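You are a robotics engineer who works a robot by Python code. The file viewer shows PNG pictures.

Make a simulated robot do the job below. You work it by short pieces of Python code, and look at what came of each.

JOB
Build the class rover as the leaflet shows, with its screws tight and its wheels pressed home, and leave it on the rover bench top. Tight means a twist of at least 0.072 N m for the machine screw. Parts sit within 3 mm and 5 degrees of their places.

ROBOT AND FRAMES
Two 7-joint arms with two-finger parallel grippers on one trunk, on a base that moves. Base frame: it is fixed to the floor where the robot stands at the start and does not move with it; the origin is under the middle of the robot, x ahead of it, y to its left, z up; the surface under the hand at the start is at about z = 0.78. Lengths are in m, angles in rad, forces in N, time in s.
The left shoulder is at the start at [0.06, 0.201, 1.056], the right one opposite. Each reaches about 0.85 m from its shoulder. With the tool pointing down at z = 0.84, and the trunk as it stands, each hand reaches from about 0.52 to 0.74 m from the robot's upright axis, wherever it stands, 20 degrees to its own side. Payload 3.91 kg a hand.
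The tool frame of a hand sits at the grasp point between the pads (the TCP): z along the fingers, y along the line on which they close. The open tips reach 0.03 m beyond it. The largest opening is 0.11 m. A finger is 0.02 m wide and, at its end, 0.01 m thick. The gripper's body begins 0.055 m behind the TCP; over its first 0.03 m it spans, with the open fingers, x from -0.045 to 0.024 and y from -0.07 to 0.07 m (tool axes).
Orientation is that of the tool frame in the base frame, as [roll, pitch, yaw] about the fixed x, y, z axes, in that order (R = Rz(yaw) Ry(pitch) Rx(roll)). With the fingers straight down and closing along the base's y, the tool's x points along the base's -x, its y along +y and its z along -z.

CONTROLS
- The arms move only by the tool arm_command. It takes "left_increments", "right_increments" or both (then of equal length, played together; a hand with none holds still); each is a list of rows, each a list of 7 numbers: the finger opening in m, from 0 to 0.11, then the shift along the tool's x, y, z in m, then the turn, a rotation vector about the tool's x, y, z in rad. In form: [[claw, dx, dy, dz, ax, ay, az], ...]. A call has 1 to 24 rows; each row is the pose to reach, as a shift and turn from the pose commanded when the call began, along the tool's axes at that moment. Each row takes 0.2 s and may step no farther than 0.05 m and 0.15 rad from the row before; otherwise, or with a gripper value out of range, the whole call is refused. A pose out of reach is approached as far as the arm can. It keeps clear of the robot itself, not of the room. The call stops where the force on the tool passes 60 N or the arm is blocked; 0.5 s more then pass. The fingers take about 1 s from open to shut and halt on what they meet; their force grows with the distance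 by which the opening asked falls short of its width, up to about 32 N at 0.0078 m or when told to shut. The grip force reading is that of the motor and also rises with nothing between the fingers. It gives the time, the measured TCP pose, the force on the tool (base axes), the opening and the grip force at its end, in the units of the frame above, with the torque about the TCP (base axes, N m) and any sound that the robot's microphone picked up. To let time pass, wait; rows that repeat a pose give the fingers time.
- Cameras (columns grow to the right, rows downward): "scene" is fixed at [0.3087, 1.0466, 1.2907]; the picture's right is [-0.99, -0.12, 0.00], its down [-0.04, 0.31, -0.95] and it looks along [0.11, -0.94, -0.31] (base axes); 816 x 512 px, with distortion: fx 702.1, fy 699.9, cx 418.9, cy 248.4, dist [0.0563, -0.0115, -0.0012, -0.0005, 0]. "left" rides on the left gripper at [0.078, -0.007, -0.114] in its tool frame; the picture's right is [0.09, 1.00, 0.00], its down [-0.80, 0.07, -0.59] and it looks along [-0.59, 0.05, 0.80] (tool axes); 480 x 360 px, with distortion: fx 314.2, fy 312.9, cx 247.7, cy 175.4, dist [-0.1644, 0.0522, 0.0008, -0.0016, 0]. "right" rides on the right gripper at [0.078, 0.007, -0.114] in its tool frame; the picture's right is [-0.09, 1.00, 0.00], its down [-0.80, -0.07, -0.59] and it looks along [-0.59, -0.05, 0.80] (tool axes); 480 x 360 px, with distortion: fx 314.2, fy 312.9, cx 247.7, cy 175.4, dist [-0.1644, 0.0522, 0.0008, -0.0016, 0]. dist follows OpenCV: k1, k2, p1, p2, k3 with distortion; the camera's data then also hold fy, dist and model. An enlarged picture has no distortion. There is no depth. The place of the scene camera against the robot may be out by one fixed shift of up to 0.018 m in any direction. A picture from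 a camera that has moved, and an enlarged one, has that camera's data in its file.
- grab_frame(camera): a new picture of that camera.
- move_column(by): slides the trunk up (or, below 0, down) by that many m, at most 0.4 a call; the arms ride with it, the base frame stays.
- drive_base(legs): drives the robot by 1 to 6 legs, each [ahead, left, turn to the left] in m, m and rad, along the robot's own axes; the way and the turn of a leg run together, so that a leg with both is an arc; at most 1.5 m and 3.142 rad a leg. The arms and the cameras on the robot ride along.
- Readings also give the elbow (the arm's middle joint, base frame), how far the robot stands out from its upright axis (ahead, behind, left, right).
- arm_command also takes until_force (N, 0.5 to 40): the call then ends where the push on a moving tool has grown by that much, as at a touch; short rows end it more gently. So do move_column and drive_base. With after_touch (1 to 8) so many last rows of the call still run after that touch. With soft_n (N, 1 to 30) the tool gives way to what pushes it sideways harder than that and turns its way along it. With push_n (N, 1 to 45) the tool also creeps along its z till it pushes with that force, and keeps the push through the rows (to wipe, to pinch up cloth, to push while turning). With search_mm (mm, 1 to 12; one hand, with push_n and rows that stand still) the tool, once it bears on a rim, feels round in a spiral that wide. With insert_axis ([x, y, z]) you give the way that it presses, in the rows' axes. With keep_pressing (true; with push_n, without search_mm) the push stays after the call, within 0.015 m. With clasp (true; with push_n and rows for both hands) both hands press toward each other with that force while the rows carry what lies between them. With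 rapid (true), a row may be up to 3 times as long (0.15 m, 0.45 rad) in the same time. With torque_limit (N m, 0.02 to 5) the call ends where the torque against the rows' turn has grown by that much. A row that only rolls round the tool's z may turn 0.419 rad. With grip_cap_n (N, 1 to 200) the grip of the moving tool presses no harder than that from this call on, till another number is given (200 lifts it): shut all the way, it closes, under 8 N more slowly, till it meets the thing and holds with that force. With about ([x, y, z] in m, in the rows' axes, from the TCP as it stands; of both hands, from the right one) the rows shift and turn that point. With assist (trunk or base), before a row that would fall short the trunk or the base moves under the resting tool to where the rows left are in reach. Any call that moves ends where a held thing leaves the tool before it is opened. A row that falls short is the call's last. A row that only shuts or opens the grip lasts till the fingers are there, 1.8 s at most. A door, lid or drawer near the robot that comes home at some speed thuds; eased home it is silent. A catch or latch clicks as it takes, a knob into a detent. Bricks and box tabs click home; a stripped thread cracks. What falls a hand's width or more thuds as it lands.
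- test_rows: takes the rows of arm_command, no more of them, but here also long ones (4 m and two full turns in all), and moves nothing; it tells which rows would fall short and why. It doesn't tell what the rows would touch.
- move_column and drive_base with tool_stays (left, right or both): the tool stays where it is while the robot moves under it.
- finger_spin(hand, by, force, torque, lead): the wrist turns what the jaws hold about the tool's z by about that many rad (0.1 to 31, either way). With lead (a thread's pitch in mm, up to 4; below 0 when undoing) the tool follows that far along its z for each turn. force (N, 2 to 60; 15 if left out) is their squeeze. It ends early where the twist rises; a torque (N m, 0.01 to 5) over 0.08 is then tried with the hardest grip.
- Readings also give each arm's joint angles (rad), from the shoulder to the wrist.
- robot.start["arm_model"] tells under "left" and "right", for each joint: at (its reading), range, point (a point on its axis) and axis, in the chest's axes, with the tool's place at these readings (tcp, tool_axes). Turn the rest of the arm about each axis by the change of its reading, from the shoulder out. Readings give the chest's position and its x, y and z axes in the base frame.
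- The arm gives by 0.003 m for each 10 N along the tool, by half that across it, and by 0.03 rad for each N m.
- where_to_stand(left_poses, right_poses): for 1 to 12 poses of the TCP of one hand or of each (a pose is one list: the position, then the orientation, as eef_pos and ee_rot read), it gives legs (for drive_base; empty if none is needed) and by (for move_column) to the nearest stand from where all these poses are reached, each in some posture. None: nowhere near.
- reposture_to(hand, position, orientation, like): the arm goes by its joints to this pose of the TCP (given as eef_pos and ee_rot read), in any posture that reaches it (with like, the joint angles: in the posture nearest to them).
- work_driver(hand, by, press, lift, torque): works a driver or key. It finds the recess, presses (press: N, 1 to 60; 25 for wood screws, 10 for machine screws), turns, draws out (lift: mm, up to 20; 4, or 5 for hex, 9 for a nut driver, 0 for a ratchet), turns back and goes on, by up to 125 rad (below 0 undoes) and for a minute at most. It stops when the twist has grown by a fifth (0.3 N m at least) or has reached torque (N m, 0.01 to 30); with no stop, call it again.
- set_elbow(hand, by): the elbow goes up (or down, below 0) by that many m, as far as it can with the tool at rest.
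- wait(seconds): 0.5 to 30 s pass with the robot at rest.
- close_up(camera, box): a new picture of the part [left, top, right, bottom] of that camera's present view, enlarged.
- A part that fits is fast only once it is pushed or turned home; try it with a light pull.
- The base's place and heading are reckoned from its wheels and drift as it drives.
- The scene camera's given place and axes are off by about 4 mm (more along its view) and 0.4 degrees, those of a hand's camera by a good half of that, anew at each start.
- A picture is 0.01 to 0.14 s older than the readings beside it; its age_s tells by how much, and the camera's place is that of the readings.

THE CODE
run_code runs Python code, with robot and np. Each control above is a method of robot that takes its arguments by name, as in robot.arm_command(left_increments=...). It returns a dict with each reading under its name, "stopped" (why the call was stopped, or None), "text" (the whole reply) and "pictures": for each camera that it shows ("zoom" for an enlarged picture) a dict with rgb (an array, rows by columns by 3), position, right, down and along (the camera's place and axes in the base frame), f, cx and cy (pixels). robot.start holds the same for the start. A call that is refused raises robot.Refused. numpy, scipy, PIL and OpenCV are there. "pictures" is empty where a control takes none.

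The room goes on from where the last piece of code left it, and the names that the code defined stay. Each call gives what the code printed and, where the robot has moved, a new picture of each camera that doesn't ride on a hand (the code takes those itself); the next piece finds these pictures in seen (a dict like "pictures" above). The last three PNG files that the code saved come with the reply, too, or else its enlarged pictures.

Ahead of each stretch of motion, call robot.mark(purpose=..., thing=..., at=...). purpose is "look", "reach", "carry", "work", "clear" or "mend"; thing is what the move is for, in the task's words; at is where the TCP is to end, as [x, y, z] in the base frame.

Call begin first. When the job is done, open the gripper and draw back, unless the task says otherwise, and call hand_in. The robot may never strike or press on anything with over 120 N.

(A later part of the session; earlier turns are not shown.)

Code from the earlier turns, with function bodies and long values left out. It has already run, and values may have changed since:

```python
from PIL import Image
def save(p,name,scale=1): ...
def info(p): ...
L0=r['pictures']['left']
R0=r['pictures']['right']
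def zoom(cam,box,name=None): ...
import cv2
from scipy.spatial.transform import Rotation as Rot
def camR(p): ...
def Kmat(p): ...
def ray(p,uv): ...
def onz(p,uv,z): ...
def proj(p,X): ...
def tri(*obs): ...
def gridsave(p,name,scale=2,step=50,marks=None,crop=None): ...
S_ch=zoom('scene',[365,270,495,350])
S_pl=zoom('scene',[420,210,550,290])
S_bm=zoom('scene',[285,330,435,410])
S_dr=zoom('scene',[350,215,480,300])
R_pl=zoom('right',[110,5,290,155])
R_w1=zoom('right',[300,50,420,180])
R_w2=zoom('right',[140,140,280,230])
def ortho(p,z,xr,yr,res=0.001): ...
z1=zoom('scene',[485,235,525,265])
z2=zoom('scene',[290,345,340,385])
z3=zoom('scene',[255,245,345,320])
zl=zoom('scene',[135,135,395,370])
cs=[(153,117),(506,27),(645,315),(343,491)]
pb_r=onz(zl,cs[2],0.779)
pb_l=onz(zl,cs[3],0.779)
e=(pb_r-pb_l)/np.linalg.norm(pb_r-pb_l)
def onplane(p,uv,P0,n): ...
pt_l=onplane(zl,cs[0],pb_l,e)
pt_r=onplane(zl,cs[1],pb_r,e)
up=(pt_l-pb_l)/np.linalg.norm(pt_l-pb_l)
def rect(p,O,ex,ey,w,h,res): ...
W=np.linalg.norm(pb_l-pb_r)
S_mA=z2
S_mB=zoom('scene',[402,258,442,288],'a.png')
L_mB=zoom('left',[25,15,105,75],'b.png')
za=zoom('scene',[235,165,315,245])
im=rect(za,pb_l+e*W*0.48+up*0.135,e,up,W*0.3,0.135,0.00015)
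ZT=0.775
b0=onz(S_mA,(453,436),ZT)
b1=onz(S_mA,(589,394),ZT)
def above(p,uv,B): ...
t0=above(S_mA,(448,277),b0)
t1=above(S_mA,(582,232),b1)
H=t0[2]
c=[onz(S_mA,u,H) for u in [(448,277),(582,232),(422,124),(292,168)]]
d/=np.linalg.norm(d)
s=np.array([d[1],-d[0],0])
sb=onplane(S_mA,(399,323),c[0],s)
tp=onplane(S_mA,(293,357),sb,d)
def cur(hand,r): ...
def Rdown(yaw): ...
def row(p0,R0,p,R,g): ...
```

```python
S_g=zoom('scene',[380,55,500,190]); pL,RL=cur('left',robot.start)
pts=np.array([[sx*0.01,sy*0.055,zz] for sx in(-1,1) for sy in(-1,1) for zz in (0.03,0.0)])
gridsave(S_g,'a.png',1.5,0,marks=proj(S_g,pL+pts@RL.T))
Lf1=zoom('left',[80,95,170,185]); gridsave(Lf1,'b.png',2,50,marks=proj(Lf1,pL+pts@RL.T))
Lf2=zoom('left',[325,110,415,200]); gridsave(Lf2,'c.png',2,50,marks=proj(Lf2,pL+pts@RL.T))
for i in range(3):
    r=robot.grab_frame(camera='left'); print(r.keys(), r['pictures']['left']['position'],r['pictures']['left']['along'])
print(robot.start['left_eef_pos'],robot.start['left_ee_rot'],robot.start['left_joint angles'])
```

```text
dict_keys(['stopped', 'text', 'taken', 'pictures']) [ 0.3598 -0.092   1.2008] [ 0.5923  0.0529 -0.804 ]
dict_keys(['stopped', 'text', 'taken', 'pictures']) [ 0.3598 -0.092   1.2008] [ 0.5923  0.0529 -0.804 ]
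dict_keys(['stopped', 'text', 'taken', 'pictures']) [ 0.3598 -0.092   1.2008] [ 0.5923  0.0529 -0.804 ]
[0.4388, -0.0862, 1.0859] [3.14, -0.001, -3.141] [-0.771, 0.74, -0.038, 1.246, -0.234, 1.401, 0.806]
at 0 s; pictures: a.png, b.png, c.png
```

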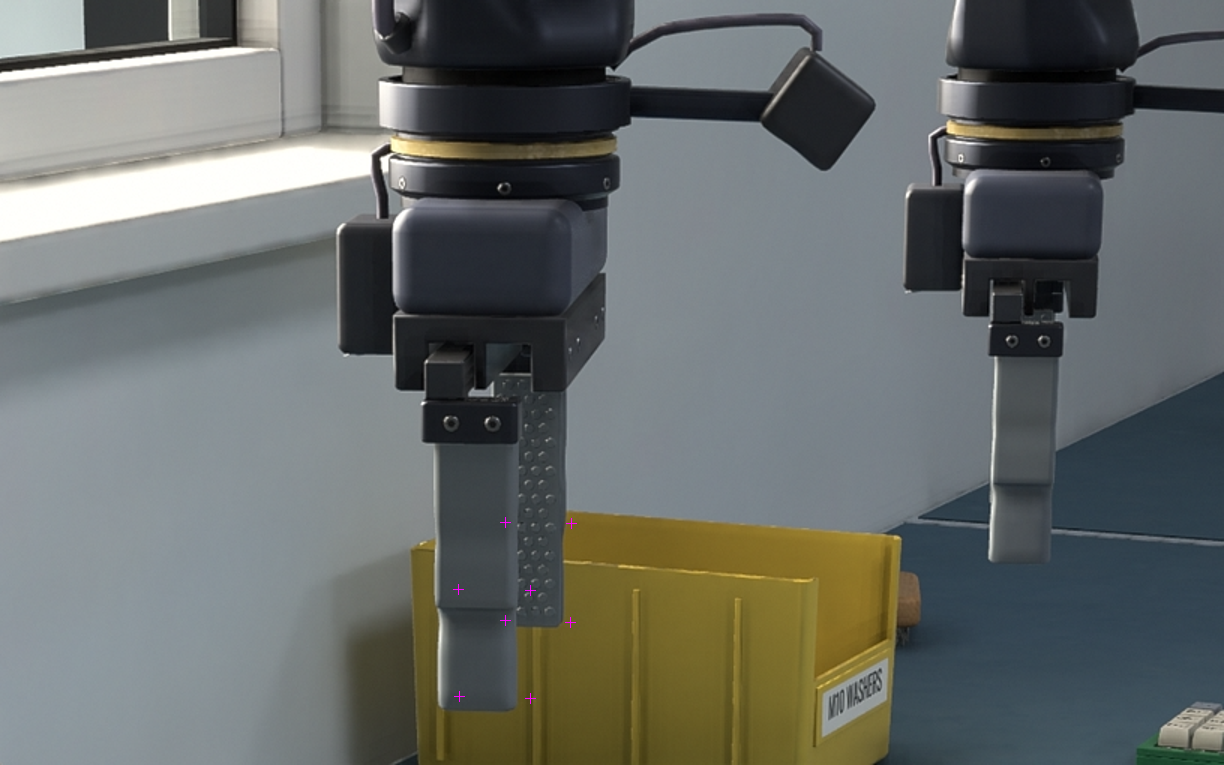

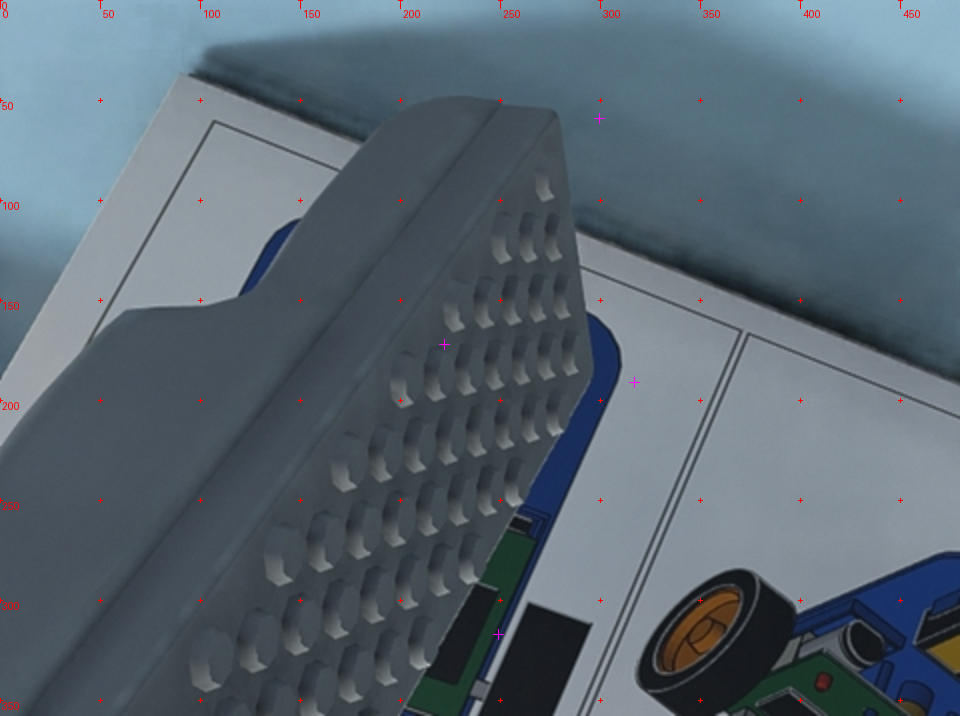

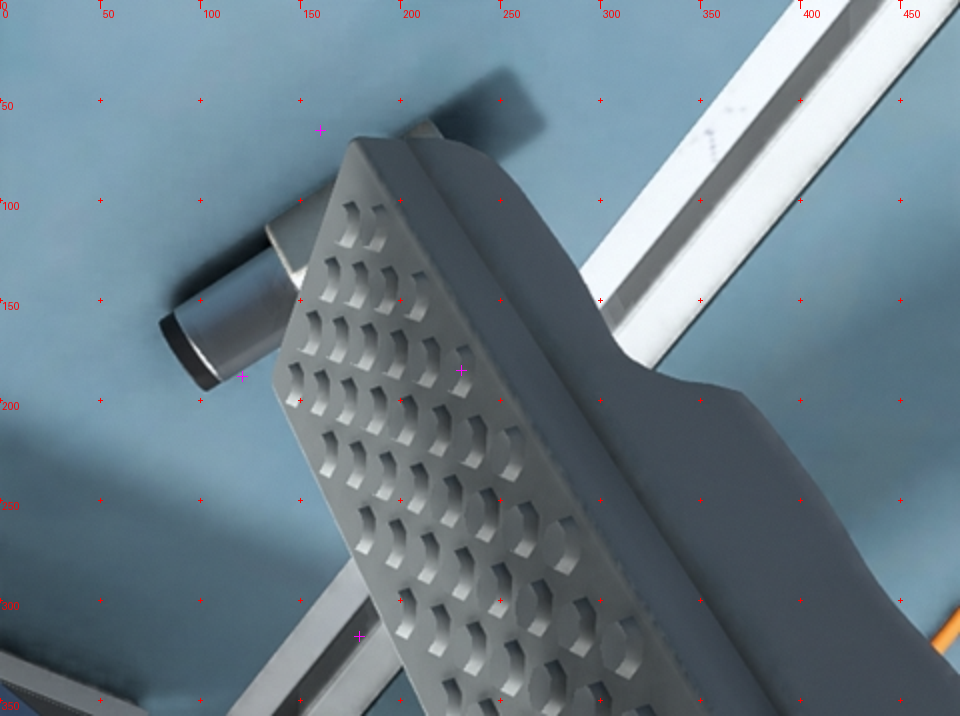

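```python
L_b=zoom('left',[345,22,425,85]); gridsave(L_b,'a.png',2,50)
L_c2=zoom('left',[188,0,292,90]); gridsave(L_c2,'b.png',2.5,50)
S_c2=zoom('scene',[372,285,477,340]); gridsave(S_c2,'c.png',1.6,50)
def mount(hand,r,p):
    P,R=cur(hand,r); return R.T@(np.array(p['position'])-P), R.T@camR(p)
print(mount('left',robot.start,L0),mount('right',robot.start,R0))
```

```text
(array([ 0.0791, -0.0056, -0.1148]), array([[ 0.0867, -0.8003, -0.5931],
       [ 0.9963,  0.0699,  0.0513],
       [ 0.0004, -0.5954,  0.8035]])) (array([ 0.0765,  0.0058, -0.1143]), array([[-0.0896, -0.8017, -0.5911],
       [ 0.9959, -0.0715, -0.0539],
       [ 0.001 , -0.5934,  0.8049]]))
at 0 s; pictures: a.png, b.png, c.png
```

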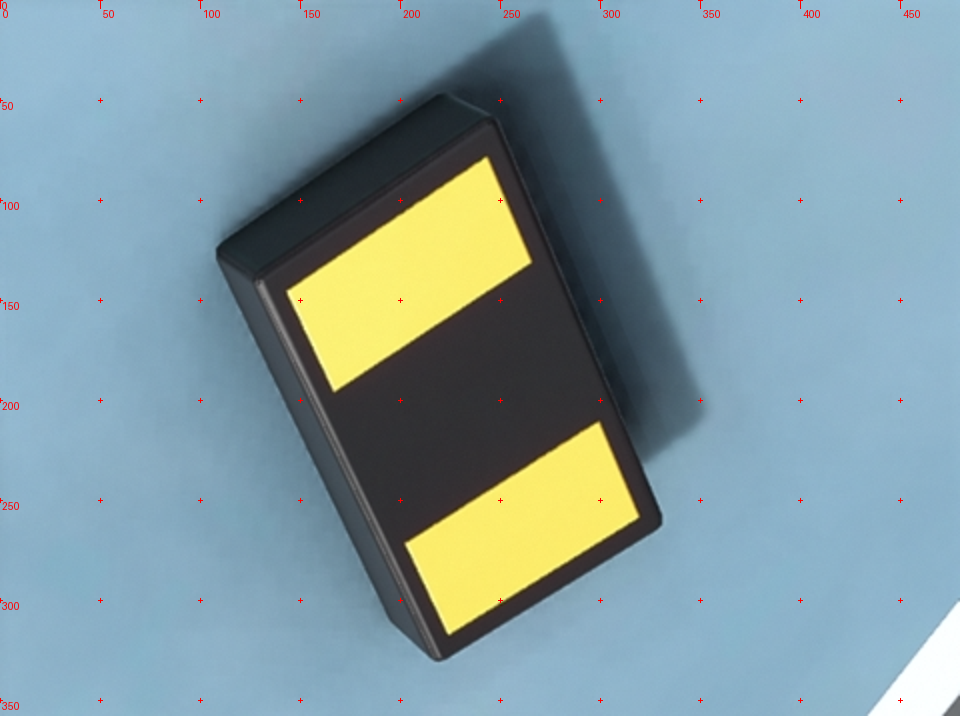

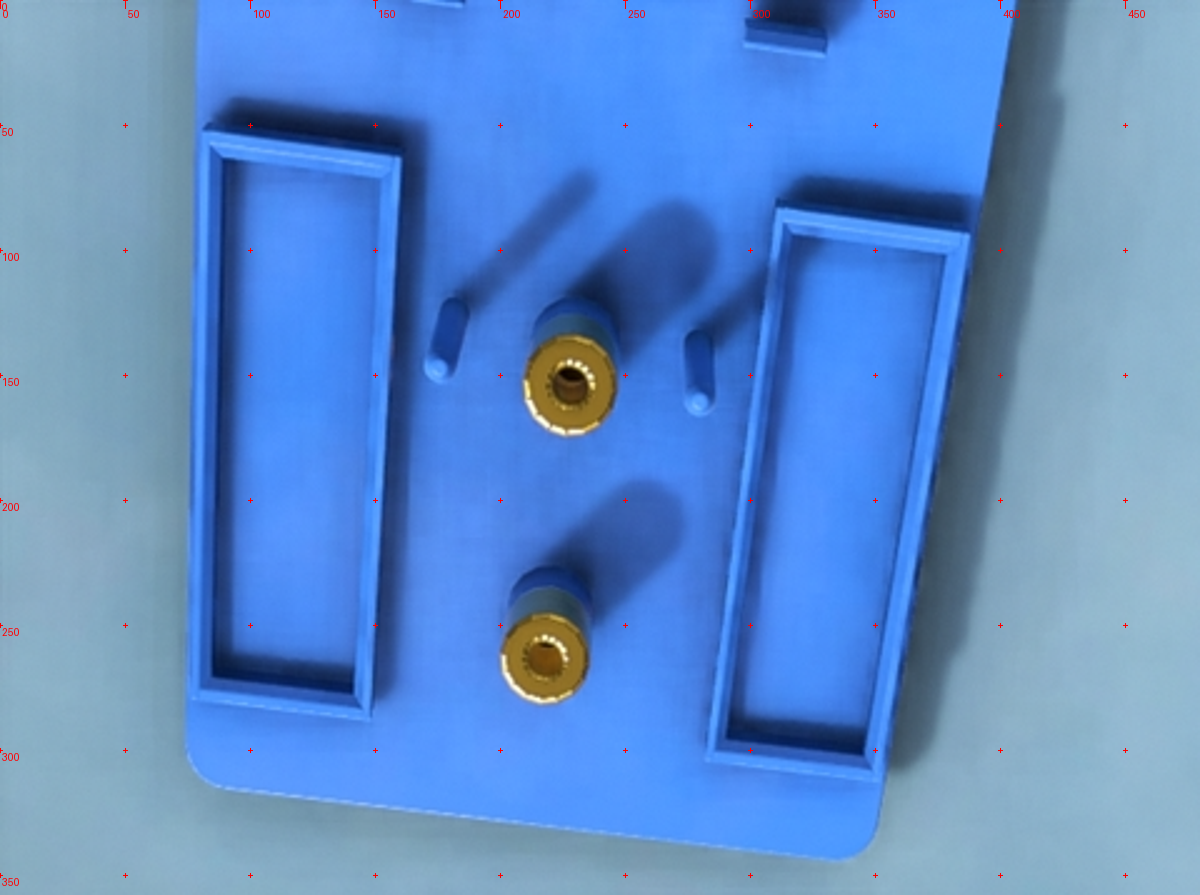

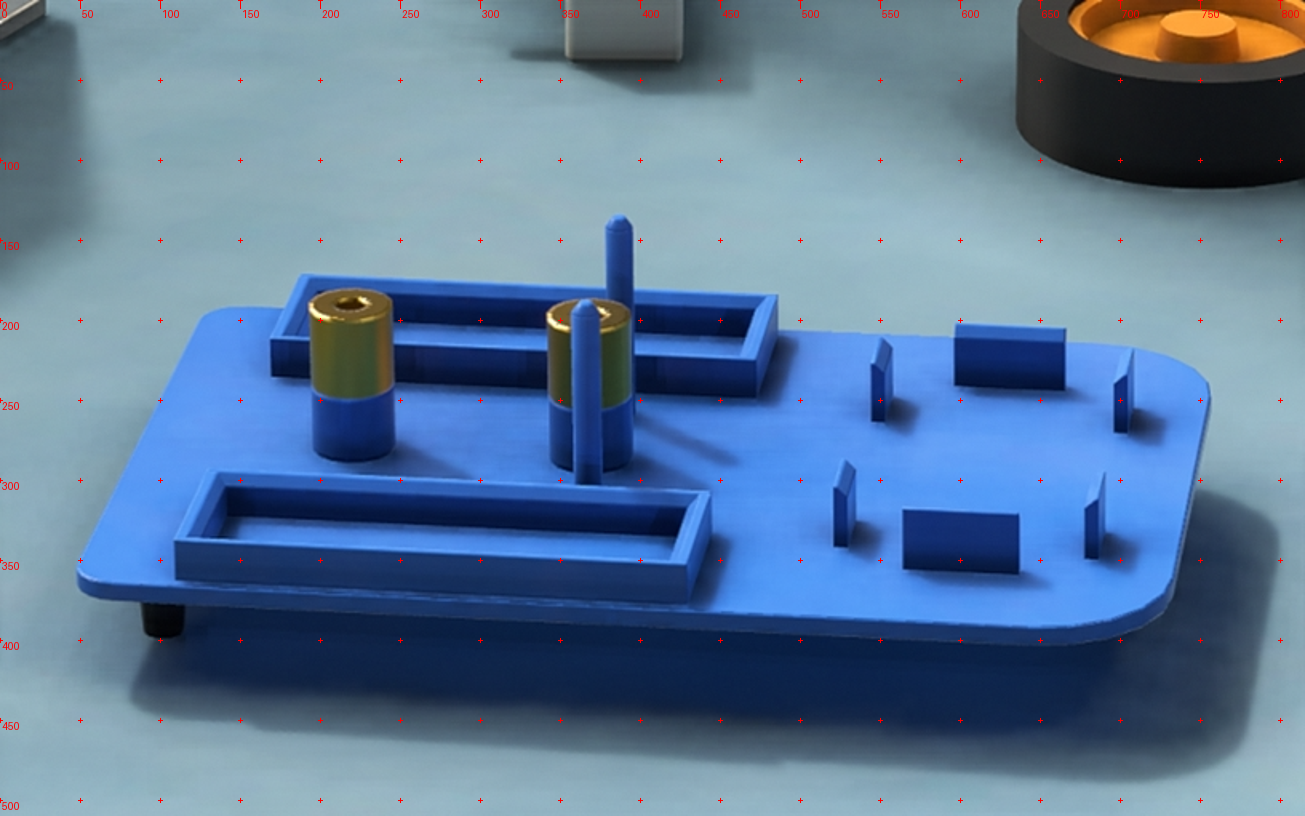

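```python
from scipy.optimize import least_squares
OBS=[]  # (cam, shotkey, picture, uv, name, sigma_mm)
def U(uv,s,off=(0,0)): return ((uv[0]+.5)/s-.5+off[0],(uv[1]+.5)/s-.5+off[1])
def add(cam,p,s,sig=0.3,**kw):
    for k,uv in kw.items(): OBS.append((cam,tuple(np.round(p['position'],4)),p,U(uv,s),k,sig))
add('left',L_b,2,b1=(287,291),b2=(487,156),b3=(639,517),b4=(448,635),bb=(216,254))
add('scene',S_bm,1,0.5,b1=(682,193),b2=(733,229),b3=(572,281),b4=(515,244))
add('left',L_c2,2.5,pf=(544,659),pn=(570,385),pinL=(699,403),pinR=(437,369),kRno=(203,130),kRni=(402,156),kRfi=(372,718),kRfo=(191,701),kLni=(776,208),kLno=(971,234),kLfo=(880,781),kLfi=(706,763))
add('scene',S_c2,1.6,0.4,pf=(351,303),pinL=(585,302),pinR=(619,218),kRno=(778,295),kRni=(757,361),kRfi=(271,338),kRfo=(302,274),kLni=(711,491),kLno=(688,565),kLfo=(174,540),kLfi=(213,470))
add('left',L_mB,1,0.5,mB1=(311,121),mB2=(337,202),mB3=(193,204),mB4=(162,123),mBt=(331,253))
add('scene',S_mB,1,0.5,mB1=(484,289),mB2=(340,289),mB3=(344,197),mB4=(485,197),mBt=(229,331))
add('right',R_w1,1,0.7,mB3=(156,309),mB4=(153,281),w1=(270,116))
add('scene',S_ch,1,0.6,w1=(649,77))
add('right',R_pl,1,0.5,s1=(273,147),s2=(170,123),hn=(211,242),hL=(238,245),hR=(184,234))
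add('scene',S_pl,1,0.5,s1=(481,252),s2=(530,209),hn=(338,221),hL=(327,234),hR=(357,210))
add('right',R_w2,1,0.6,w2=(134,240),tip=(386,111)); add('scene',S_dr,1,0.6,w2=(343,126),tip=(444,258))
pR,RR=cur('right',robot.start)
FIX={'fLa':pL+RL@[0.01,-0.0574,0.03],'fLb':pL+RL@[-0.01,-0.0574,0.03],'fLc':pL+RL@[0.01,0.0574,0.03],'fLd':pL+RL@[-0.01,0.0574,0.03],'fLo':pL+RL@[0,0.065,0.03],'fRo':pR+RR@[0,0.065,0.03]}
add('left',Lf1,2,0.7,fLa=(556,110),fLb=(593,378)); add('left',Lf2,2,0.7,fLc=(354,137),fLd=(273,384))
add('scene',S_g,1.5,1.2,fLo=(478,709),fRo=(1020,562),fLb_=(0,0)); OBS.pop(); add('scene',S_g,1.5,1.2,fLa=(563,627))
CAL={c:np.zeros(6) for c in('scene','left','right')}; SHOT={}; PT={}
def fixcam(p,cam,cal=None,sh=None):
    c=CAL[cam] if cal is None else cal
    if sh is None: sh=SHOT.get((cam,tuple(np.round(p['position'],4))),np.zeros(6))
    R=camR(p); U_,_,Vt=np.linalg.svd(R); R=U_@Vt
    q=dict(p); R2=Rot.from_rotvec(sh[3:]).as_matrix()@R@Rot.from_rotvec(c[3:]).as_matrix()
    q['position']=np.array(p['position'])+R@c[:3]+sh[:3]; q['right'],q['down'],q['along']=R2.T; return q
def BA(shot_t=0.0004,shot_r=0.001,verbose=True,extra=None):
    names=sorted({o[4] for o in OBS if o[4] not in FIX and sum(1 for q in OBS if q[4]==o[4])>1})
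    obs=[o for o in OBS if o[4] in names or o[4] in FIX]
    shots=sorted({(o[0],o[1]) for o in obs if o[0]!='scene'}); cams=list(CAL)
    nv=[camR(o[2]).T@ray(o[2],o[3])[1] for o in obs]
    x0=np.concatenate([np.concatenate([CAL[c] for c in cams]),np.zeros(6*len(shots))]+[tri(*[(o[2],o[3]) for o in obs if o[4]==n])[0] for n in names])
    pics={(o[0],o[1]):o[2] for o in obs}
    def un(x):
        cal={c:x[6*i:6*i+6] for i,c in enumerate(cams)}; sh={s:x[18+6*i:24+6*i] for i,s in enumerate(shots)}
        k=18+6*len(shots); P={n:x[k+3*i:k+3*i+3] for i,n in enumerate(names)}; return cal,sh,P
    def f(x):
        cal,sh,P=un(x); res=[]
        C={}
        for k,p in pics.items():
            q=fixcam(p,k[0],cal[k[0]],sh.get(k,np.zeros(6))); C[k]=(q['position'],camR(q))
        for o,n in zip(obs,nv):
            X=FIX[o[4]] if o[4] in FIX else P[o[4]]; c,R=C[(o[0],o[1])]; v=R.T@(X-c)
            res+=list((v[:2]-n[:2]/n[2]*v[2])/(o[5]*1e-3))
        for c in cams: res+=list(cal[c][:3]/(0.008 if c=='scene' else 0.0015))+list(cal[c][3:]/(0.005 if c=='scene' else 0.003))
        for s in shots: res+=list(sh[s][:3]/shot_t)+list(sh[s][3:]/shot_r)
        if extra: res+=list(extra(P))
        return np.array(res)
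    s=least_squares(f,x0,x_scale=0.001,loss='soft_l1',f_scale=2); cal,sh,P=un(s.x); CAL.update(cal); SHOT.update(sh); PT.update(P)
    if verbose:
        for c in cams: print(c,np.round(CAL[c]*1000,1))
        r=s.fun[:2*len(obs)].reshape(-1,2); print('rms',np.sqrt((r**2).mean()),'big',[(o[0],o[4],np.round(e*o[5],1).tolist()) for o,e in zip(obs,r) if np.abs(e).max()>2])
    return s
BA()
for k,v in PT.items(): print(k,v)
Lb=fixcam(L_b,'left'); bc=np.mean([PT['b%d'%i] for i in (1,2,3,4)],0); print('bat',bc)
Sb=fixcam(S_bm,'scene'); tc=onz(Sb,(562,290),bc[2]); print('bat corner',tc,above(Sb,(562,347),tc))
Sm=fixcam(S_mB,'scene'); print('motor bottom',above(Sm,(412,438),(PT['mB1']+PT['mB2'])/2))
Sc=fixcam(S_c2,'scene'); print('plate',above(Sc,U((176,578),1.6),PT['kLfo']),above(Sc,U((688,602),1.6),PT['kLno']))
```

```text
scene [ 2.5 -1.9  5.4  0.2  0.7  0.5]
left [-0.1 -0.4  1.1 -2.1  2.4 -2.8]
right [-0.7 -1.8 -0.8  3.1 -1.3  0.2]
rms 0.3829094303586889 big []
b1 [0.4374 0.0701 0.7954]
b2 [0.4199 0.0898 0.7952]
b3 [0.4604 0.126  0.7959]
b4 [0.4783 0.1066 0.7956]
hL [ 0.3701 -0.5189  0.7923]
hR [ 0.3603 -0.5496  0.7924]
hn [ 0.3667 -0.5346  0.7925]
kLfi [ 0.4941 -0.0743  0.7991]
kLfo [ 0.4947 -0.0492  0.7992]
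kLni [ 0.4228 -0.0724  0.8002]
kLno [ 0.4234 -0.0472  0.8002]
kRfi [ 0.4924 -0.1219  0.7991]
kRfo [ 0.4922 -0.1474  0.799 ]
kRni [ 0.4212 -0.1201  0.7999]
kRno [ 0.4206 -0.145   0.8   ]
mB1 [ 0.4519 -0.2986  0.798 ]
mB2 [ 0.4707 -0.2972  0.7976]
mB3 [ 0.4743 -0.3327  0.798 ]
mB4 [ 0.4557 -0.335   0.7977]
mBt [ 0.4867 -0.3072  0.7872]
pf [ 0.4771 -0.098   0.8152]
pinL [ 0.4415 -0.0807  0.8242]
pinR [ 0.4406 -0.1133  0.8239]
s1 [ 0.3135 -0.488   0.7976]
s2 [ 0.2961 -0.5406  0.7981]
tip [ 0.4818 -0.4525  0.7822]
w1 [ 0.3664 -0.2831  0.7934]
w2 [ 0.5381 -0.5797  0.7939]
bat [0.449  0.0981 0.7955]
bat corner [0.4615 0.131  0.7955] [0.4618 0.131  0.7783]
motor bottom [ 0.4612 -0.2979  0.7765]
plate [ 0.4947 -0.0492  0.7935] [ 0.4236 -0.0472  0.7946]
at 0 s; pictures: none, as the robot has not moved
```

```python
ST=dict(robot.start); GRIP={'left':0.11,'right':0.11}; LOG=[]
def upd(r):
    ST.update({k:v for k,v in r.items() if k!='pictures'}); return r
def pose(h): return cur(h,ST)
def dense(h,keys,v,w,start=None):
    p,R=start if start is not None else pose(h); g=GRIP[h]
    T=[0];P=[p];Q=[Rot.from_matrix(R)];G=[g]
    for k in keys:
        kp=np.array(k[0],float); kR=Q[-1] if k[1] is None else Rot.from_matrix(k[1]); kg=G[-1] if len(k)<3 or k[2] is None else k[2]
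        kv=k[3] if len(k)>3 else v
        c=max(np.linalg.norm(kp-P[-1])/kv,(Q[-1].inv()*kR).magnitude()/w,1e-3)
        T.append(T[-1]+c);P.append(kp);Q.append(kR);G.append(kg)
    return np.array(T),np.array(P),Q,np.array(G)
def mkrows(h,D,N,blend,about=None):
    T,P,Q,G=D; from scipy.spatial.transform import Slerp
    sl=Slerp(T,Rot.concatenate(Q)); p0,R0=P[0],Q[0].as_matrix(); rows=[]
    for i in range(1,N+1):
        ts=np.clip((i-np.linspace(0,blend,9))/(N-blend),0,1)*T[-1]
        p=np.array([np.interp(ts,T,P[:,j]).mean() for j in range(3)]); R=sl(np.clip(ts,0,T[-1])).mean().as_matrix(); g=np.interp(ts,T,G).mean()
        rows.append(row(p0,R0,p,R,min(max(g,0),0.11)))
    return rows
def brief(r,hs=('left','right')):
    print('t',r.get('t'),'stopped:',r.get('stopped'))
    for h in hs:
        print(' ',h,np.array(r[h+'_eef_pos']),np.round(np.degrees(r[h+'_ee_rot']),2),'F',r[h+'_contact_force'],'M',r[h+'_moment'],'w',r[h+'_grip_width'],'gf',r[h+'_finger_force'],'q',r[h+'_joint angles'])
    known=('t:','left_','right_','trunk travel','robot x','stands out','chest')
    ex=[l for l in r['text'].split('\n') if not l.startswith(known)]
    if ex: print('  >>',' | '.join(ex))
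def go(left=None,right=None,v=0.04,w=0.13,blend=2,hold=0,test=False,nmin=1,**kw):
    Ds={h:dense(h,k,v,w) for h,k in(('left',left),('right',right)) if k}
    N=max(int(np.ceil(max(D[0][-1] for D in Ds.values()))),nmin)+blend
    if N+hold>24: N=24-hold
    args={}
    for h,D in Ds.items():
        rows=mkrows(h,D,N,blend); rows+= [rows[-1]]*hold; args[h+'_increments']=rows
    t=robot.test_rows(**args)
    if test or 'every row is in reach' not in t['text']:
        print('TEST',N,'rows:',t['text'])
        if test: return None
        raise RuntimeError('not in reach')
    r=upd(robot.arm_command(**args,**kw))
    for h,D in Ds.items(): GRIP[h]=D[3][-1]
    brief(r,tuple(Ds))
    for h,D in Ds.items():
        p,R=pose(h); print('  err',h,np.round((p-D[1][-1])*1000,1),np.round(np.degrees((Rot.from_matrix(R)*D[2][-1].inv()).as_rotvec()),2))
    return r
def grip(h,g,n=1,**kw):
    r=upd(robot.arm_command(**{h+'_increments':[[g,0,0,0,0,0,0]]*n},**kw)); GRIP[h]=g; brief(r,(h,)); return r
def shot(cam,name=None,scale=2):
    p=robot.grab_frame(camera=cam)['pictures'][cam]
    if name: gridsave(p,name,scale,50)
    return p
def zoom_at(cam,X,half,name=None,scale=2,marks=None,half_v=None):
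    p=robot.grab_frame(camera=cam)['pictures'][cam]; u,v=proj(fixcam(p,cam),X)[0]; H,W=p['rgb'].shape[:2]
    hv=half_v or half*H/W
    u=min(max(u,half),W-half); v=min(max(v,hv),H-hv)
    z=zoom(cam,[int(round(u-half)),int(round(v-hv)),int(round(u+half)),int(round(v+hv))])
    if name: gridsave(z,name,scale,50,marks=None if marks is None else proj(fixcam(z,cam),marks))
    return z
d=PT['b4']-PT['b1']+PT['b3']-PT['b2']; yb=np.arctan2(d[1],d[0]); print(np.degrees(yb))
robot.mark(purpose='reach',thing='battery',at=[bc[0],bc[1],0.812])
r=go(left=[([bc[0],bc[1],0.90],Rdown(yb),0.055),([bc[0],bc[1],0.86],None)])
Lh=shot('left','a.png'); print(mount('left',ST,Lh))
L_b2=zoom_at('left',bc,75,'b.png',marks=[PT['b%d'%i] for i in(1,2,3,4)])
```

```text
41.732156977132384
t 3.2 stopped: None
  left [0.4451 0.0986 0.8593] [-179.97   -0.06 -138.31] F [1.2, -1.0, 1.0] M [0.04, 0.01, 0.0] w 0.0549 gf 0.1 q [-0.482, 0.801, -0.305, 1.827, -0.201, 0.635, 1.152]
  >> left joints allow a turn about the tool's z of: [4.887, -2.793]
  err left [-3.9  0.5 -0.7] [-0.06  0.02 -0.04]
(array([ 0.0764, -0.0083, -0.1139]), array([[ 0.0902, -0.801 , -0.5919],
       [ 0.9959,  0.0733,  0.0525],
       [ 0.0014, -0.5941,  0.8044]]))
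at 3 s; pictures: scene, a.png, b.png
```

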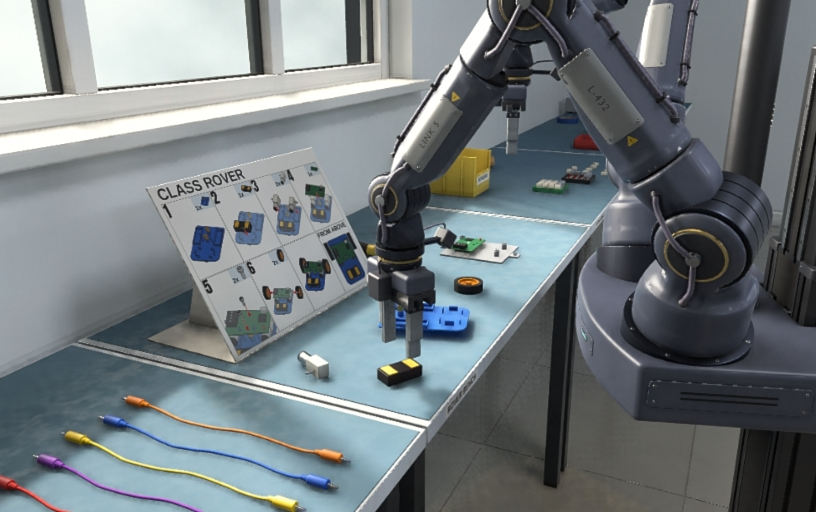

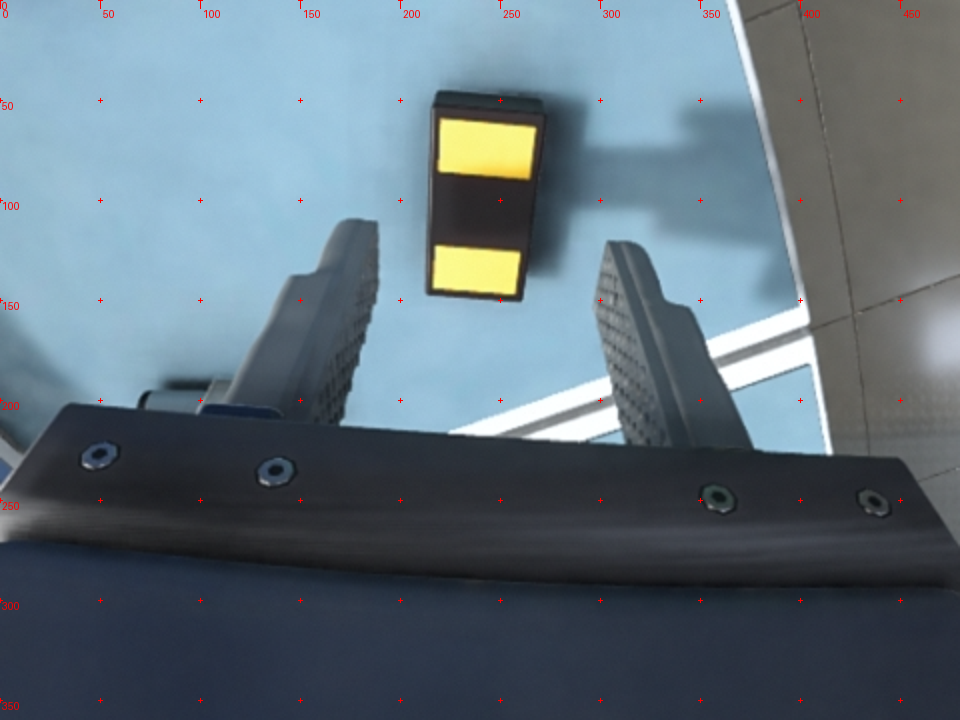

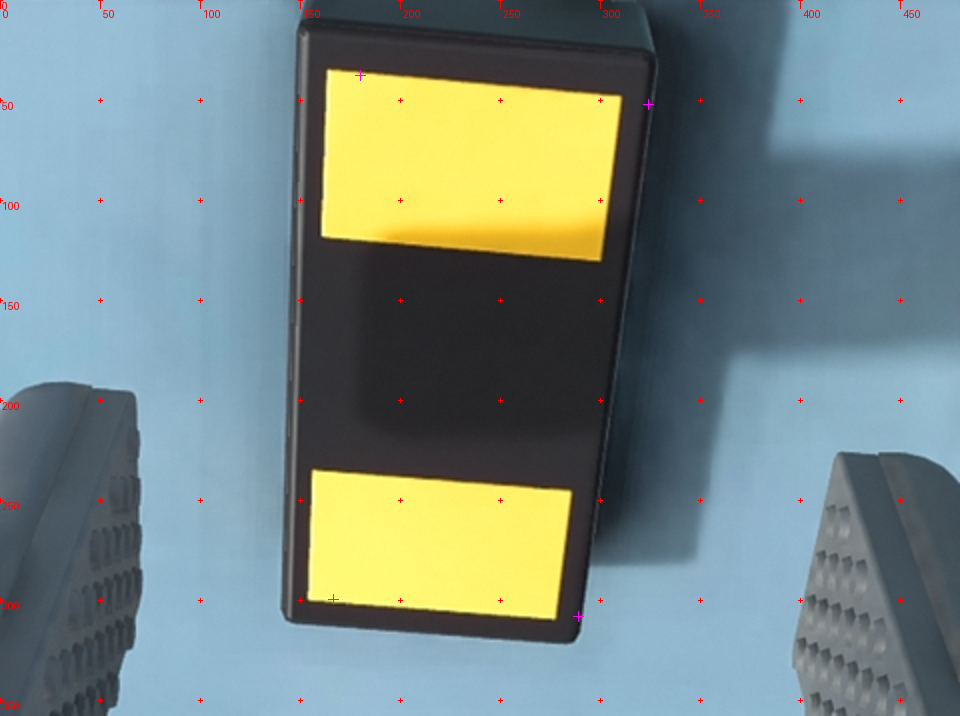

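```python
def mkM(sg):
    a=np.array([-0.592,0.0525*sg,0.8043]); a/=np.linalg.norm(a); r_=np.array([0.0525*sg,0.592,0]); r_/=np.linalg.norm(r_)
    return np.array([0.078,-0.007*sg,-0.114]),np.array([r_,np.cross(a,r_),a]).T
MT={'left':mkM(1),'right':mkM(-1)}
def tcp_of(h,p):
    R=camR(p); U_,_,Vt=np.linalg.svd(R); R=U_@Vt@MT[h][1].T; return np.array(p['position'])-R@MT[h][0],R
def pose(h): return tcp_of(h,robot.grab_frame(camera=h)['pictures'][h])
def toolpic(h,p):
    q=dict(p); q['position']=MT[h][0]; q['right'],q['down'],q['along']=MT[h][1].T; return q
for h,p in(('left',L0),('right',R0),('left',Lh)):
    P,R=tcp_of(h,p); print(h,P,np.degrees(Rot.from_matrix(R).as_euler('xyz')))
OBS[:]=[o for o in OBS if not(o[0]=='left' and o[4].startswith('fL'))]
pL,RL=tcp_of('left',L0); pR,RR=tcp_of('right',R0)
FIX={'fLa':pL+RL@[0.01,-0.0574,0.03],'fLo':pL+RL@[0,0.065,0.03],'fRo':pR+RR@[0,0.065,0.03]}
Rf1=zoom('right',[100,110,190,200]); Rf2=zoom('right',[320,95,410,185])
gridsave(Rf1,'a.png',2);gridsave(Rf2,'b.png',2)
TL=fixcam(toolpic('left',Lf1),'left',np.zeros(6),np.zeros(6))
for nm,p,uv in [('a',Lf1,(556,110)),('b',Lf1,(593,378)),('c',Lf2,(354,137)),('d',Lf2,(273,384)),('a2',L_b2,(134,392)),('c2',L_b2,(838,453)),('d2',L_b2,(792,662))]:
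    print(nm,onz(toolpic('left',p),U(uv,2),0.03)*1000)
add('left',L_b2,2,0.2,b1=(327,69),b2=(622,96),b3=(556,620),b4=(307,600))
S_g2=zoom('scene',[365,305,455,390]); P,R=tcp_of('left',Lh)
gridsave(S_g2,'c.png',1.5,50,marks=proj(fixcam(S_g2,'scene'),P+np.array([[sx*0.01,sy*0.0298,0.03] for sx in(-1,1) for sy in(-1,1)])@R.T))
```

```text
left [ 0.4379 -0.0849  1.0868] [179.9244   0.0217 179.9392]
right [ 0.2907 -0.4415  1.066 ] [179.9586  -0.0064 179.9621]
left [0.4471 0.0987 0.8592] [-179.8881   -0.0582 -138.2051]
a [  9.8168 -58.6927  30.    ]
b [-10.2898 -58.7823  30.    ]
c [ 9.3704 55.7074 30.    ]
d [-10.6516  55.7647  30.    ]
a2 [  9.7916 -30.5834  30.    ]
c2 [ 9.4715 27.5772 30.    ]
d2 [-11.179   27.4744  30.    ]
at 3 s; pictures: a.png, b.png, c.png
```

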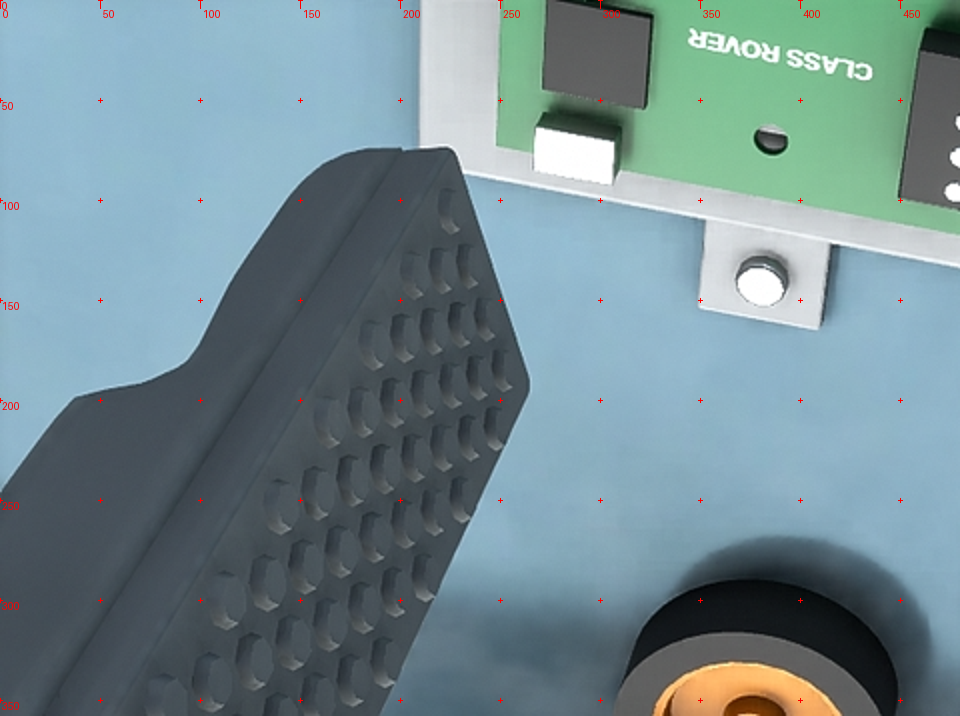

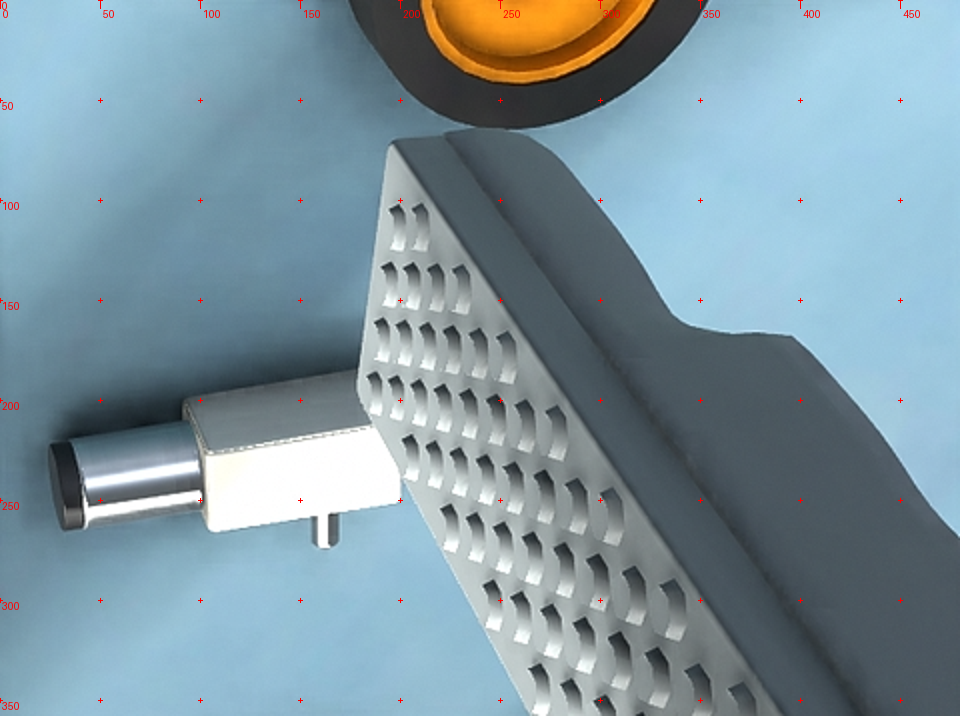

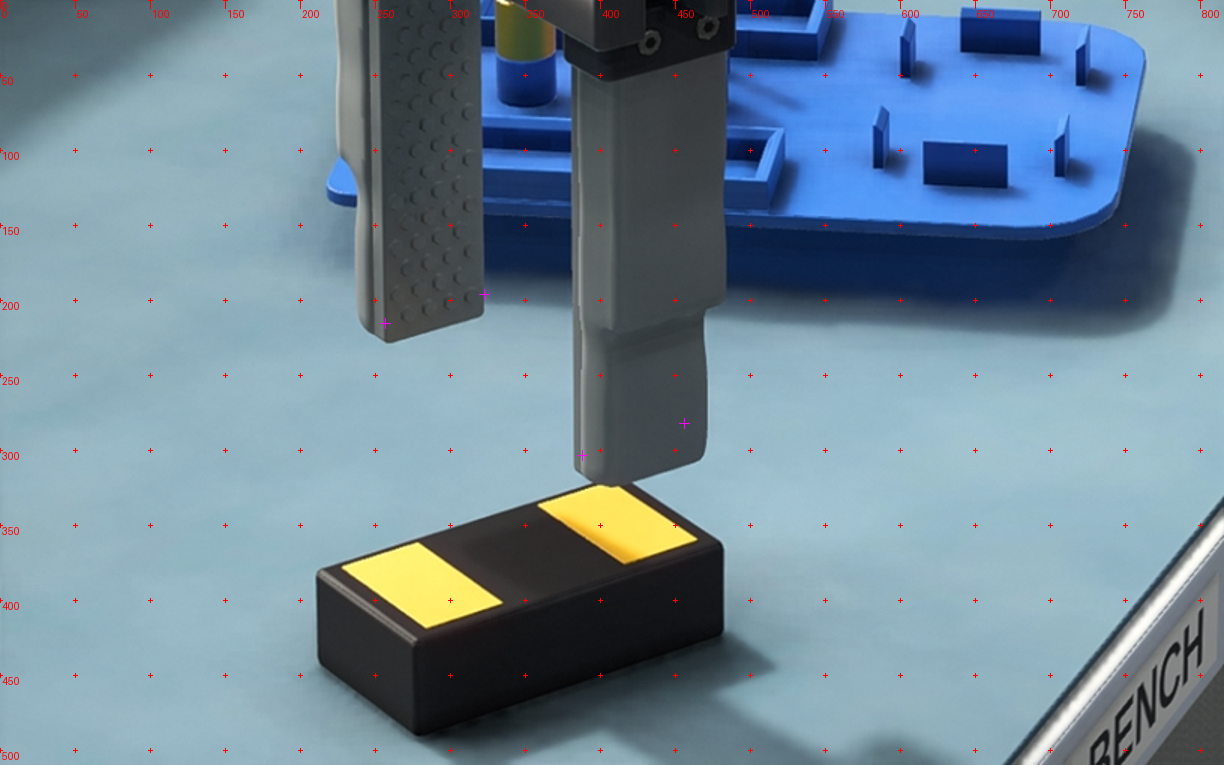

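```python
OBS[:]=[o for o in OBS if o[4] not in('fLa','fLo','fRo')]
FOBS=[] # cam,pic,uv,hand,handpic,sx,sy,width,sig
FP=np.array([0.01,0.001,0.03])
def addf(cam,p,s,hand,hp,w,sig,lst):
    for sx,sy,uv in lst: FOBS.append((cam,p,U(uv,s),hand,hp,sx,sy,w,sig))
addf('left',Lf1,2,'left',L0,0.11,0.2,[(1,-1,(556,110)),(-1,-1,(593,378))]); addf('left',Lf2,2,'left',L0,0.11,0.2,[(1,1,(354,137)),(-1,1,(273,384))])
addf('left',L_b2,2,'left',Lh,0.055,0.2,[(1,-1,(134,392)),(1,1,(838,453)),(-1,1,(792,662))])
addf('right',Rf1,2,'right',R0,0.11,0.2,[(1,-1,(454,147)),(-1,-1,(531,386))]); addf('right',Rf2,2,'right',R0,0.11,0.2,[(1,1,(390,140)),(-1,1,(357,396))])
addf('scene',S_g2,1.5,'left',Lh,0.055,0.4,[(-1,-1,(388,343)),(1,-1,(484,316)),(-1,1,(574,470))])
addf('scene',S_g,1.5,'left',L0,0.11,0.7,[(1,-1,(563,627))])
add('scene',S_g2,1.5,0.3,b2=(698,539),b3=(426,629),b4=(341,567))
def key(cam,p): return (cam,tuple(np.round(p['position'],4)))
def BA(shot_t=0.0004,shot_r=0.0007,verbose=True,extra=None):
    global FP
    cnt={}
    for o in OBS: cnt.setdefault(o[4],set()).add((o[0],o[1]))
    names=sorted(n for n in cnt if len(cnt[n])>1)
    obs=[o for o in OBS if o[4] in names]
    pics={(o[0],o[1]):o[2] for o in obs}
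    for o in FOBS: pics.setdefault(key(o[0],o[1]),o[1]); pics.setdefault(key(o[3],o[4]),o[4])
    shots=sorted(k for k in pics if k[0]!='scene'); cams=list(CAL)
    nv=[camR(o[2]).T@ray(o[2],o[3])[1] for o in obs]; nf=[camR(o[1]).T@ray(o[1],o[2])[1] for o in FOBS]
    x0=np.concatenate([np.concatenate([CAL[c] for c in cams]),FP]+[SHOT.get(s,np.zeros(6)) for s in shots]+[tri(*[(o[2],o[3]) for o in obs if o[4]==n])[0] for n in names])
    TC={k:tcp_of(k[0],pics[k]) for k in shots}
    def un(x):
        cal={c:x[6*i:6*i+6] for i,c in enumerate(cams)}; sh={s:x[21+6*i:27+6*i] for i,s in enumerate(shots)}
        k=21+6*len(shots); P={n:x[k+3*i:k+3*i+3] for i,n in enumerate(names)}; return cal,x[18:21],sh,P
    def f(x):
        cal,fp,sh,P=un(x); res=[]; C={}
        for k,p in pics.items():
            q=fixcam(p,k[0],cal[k[0]],sh.get(k,np.zeros(6))); C[k]=(q['position'],camR(q))
        for o,n in zip(obs,nv):
            c,R=C[(o[0],o[1])]; v=R.T@(P[o[4]]-c); res+=list((v[:2]-n[:2]/n[2]*v[2])/(o[5]*1e-3))
        for o,n in zip(FOBS,nf):
            k=key(o[3],o[4]); tp,tR=TC[k]; c0=np.array(o[4]['position']); X=tp+tR@[o[5]*fp[0],o[6]*(o[7]/2+fp[1]),fp[2]]
            X=c0+sh[k][:3]+Rot.from_rotvec(sh[k][3:]).apply(X-c0)
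            c,R=C[key(o[0],o[1])]; v=R.T@(X-c); res+=list((v[:2]-n[:2]/n[2]*v[2])/(o[8]*1e-3))
        for c in cams: res+=list(cal[c][:3]/(0.008 if c=='scene' else 0.0018))+list(cal[c][3:]/(0.005 if c=='scene' else 0.003))
        res+=list((fp-[0.01,0.001,0.03])/[0.0005,0.001,0.0006])
        for s in shots: res+=list(sh[s][:3]/shot_t)+list(sh[s][3:]/shot_r)
        if extra: res+=list(extra(P))
        return np.array(res)
    s=least_squares(f,x0,x_scale=0.001,loss='soft_l1',f_scale=2,max_nfev=25); cal,FP,sh,P=un(s.x); CAL.update(cal); SHOT.update(sh); PT.update(P)
    if verbose:
        for c in cams: print(c,np.round(CAL[c]*1000,1))
        print('finger',FP*1000,'shots',[np.round(sh[k]*1000,1).tolist() for k in shots])
        r=s.fun[:2*(len(obs)+len(FOBS))].reshape(-1,2); lab=[(o[0],o[4],o[5]) for o in obs]+[(o[0],'f%d%d'%(o[5],o[6]),o[8]) for o in FOBS]
        print('rms',np.sqrt((r**2).mean()),'big',[(o[0],o[1],np.round(e*o[2],1).tolist()) for o,e in zip(lab,r) if np.abs(e).max()>1.8])
    return s
BA()
for k in('b1','b2','b3','b4','pf','pinL','pinR','mB1','w1'): print(k,PT[k])
bc=np.mean([PT['b%d'%i] for i in (1,2,3,4)],0); print('bat',bc)
Sb=fixcam(S_g2,'scene'); tc=onz(Sb,U((417,642),1.5),bc[2]); print('bat corner',tc,above(Sb,U((417,737),1.5),tc))
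Sm=fixcam(S_mB,'scene'); print('motor bottom',above(Sm,(412,438),(PT['mB1']+PT['mB2'])/2))
d=PT['b4']-PT['b1']+PT['b3']-PT['b2']; yb=np.arctan2(d[1],d[0]); print(np.degrees(yb))
```

```text
scene [ 3.2 -5.1 10.9 -0.8  0.3 -0.6]
left [ 1.7 -1.   3.5 -1.7 -0.5 -4. ]
right [-0.1 -0.8 -2.1  2.5  2.1 -1.1]
finger [ 9.8184  0.867  29.8329] shots [[0.1, -0.1, 0.3, -0.2, -0.2, 0.1], [-0.0, 0.0, -0.2, 0.0, 0.1, -0.0], [-0.0, 0.2, -0.1, 0.3, 0.2, -0.0], [-0.0, -0.1, 0.1, -0.1, -0.0, 0.1]]
rms 0.43502942204891953 big [('scene', 'b3', [-1.2, 0.2]), ('left', 'f-11', [0.1, -0.4])]
b1 [0.4374 0.0685 0.7979]
b2 [0.4201 0.0878 0.7979]
b3 [0.4604 0.124  0.7979]
b4 [0.478  0.1046 0.7978]
pf [ 0.4765 -0.0975  0.8179]
pinL [ 0.4412 -0.0804  0.827 ]
pinR [ 0.4403 -0.1126  0.8267]
mB1 [ 0.4515 -0.2961  0.801 ]
w1 [ 0.3664 -0.2813  0.7963]
bat [0.449  0.0962 0.7979]
bat corner [0.4613 0.1288 0.7979] [0.4616 0.1288 0.7805]
motor bottom [ 0.4608 -0.2954  0.7796]
41.790667970310736
at 3 s; pictures: none, as the robot has not moved
```

```python
ZT=0.780
def go(left=None,right=None,v=0.04,w=0.13,blend=2,hold=0,test=False,nmin=1,then=None,**kw):
    Ds={h:dense(h,k,v,w) for h,k in(('left',left),('right',right)) if k}
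    N=max(int(np.ceil(max(D[0][-1] for D in Ds.values()))),nmin)+blend
    ex=hold+(1 if then else 0)
    if N+ex>24: N=24-ex
    args={}; gend={}
    for h,D in Ds.items():
        rows=mkrows(h,D,N,blend); rows+= [rows[-1]]*hold; gend[h]=D[3][-1]
        if then: gend[h]=then.get(h,gend[h]); rows.append([float(gend[h])]+rows[-1][1:])
        args[h+'_increments']=rows
    t=robot.test_rows(**args)
    if test or 'every row is in reach' not in t['text']:
        print('TEST',N,'rows:',t['text'])
        if test: return None
        raise RuntimeError('not in reach')
    r=upd(robot.arm_command(**args,**kw)); GRIP.update(gend)
    brief(r,tuple(Ds))
    for h,D in Ds.items():
        p,R=pose(h); print('  pose',h,p,'err',np.round((p-D[1][-1])*1000,1),np.round(np.degrees((Rot.from_matrix(R)*D[2][-1].inv()).as_rotvec()),2))
    return r
robot.mark(purpose='reach',thing='battery',at=[bc[0],bc[1],0.816])
r=go(left=[([bc[0],bc[1],0.816],Rdown(yb),0.048)],v=0.02,then={'left':0.0})
L_b3=zoom('left',[185,60,305,215]); gridsave(L_b3,'a.png',2.5)
```

```text
t 5.8 stopped: None
  left [0.448  0.0958 0.818 ] [ 179.79    0.23 -138.31] F [-0.5, -0.3, 0.0] M [0.05, 0.01, -0.02] w 0.0308 gf 31.5 q [-0.456, 0.911, -0.307, 1.808, -0.197, 0.545, 1.155]
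  >> left joints allow a turn about the tool's z of: [4.887, -2.793]
  pose left [0.4486 0.0969 0.8171] err [-0.4  0.7  1.1] [ 0.41  0.11 -0.1 ]
at 6 s; pictures: scene, a.png
```

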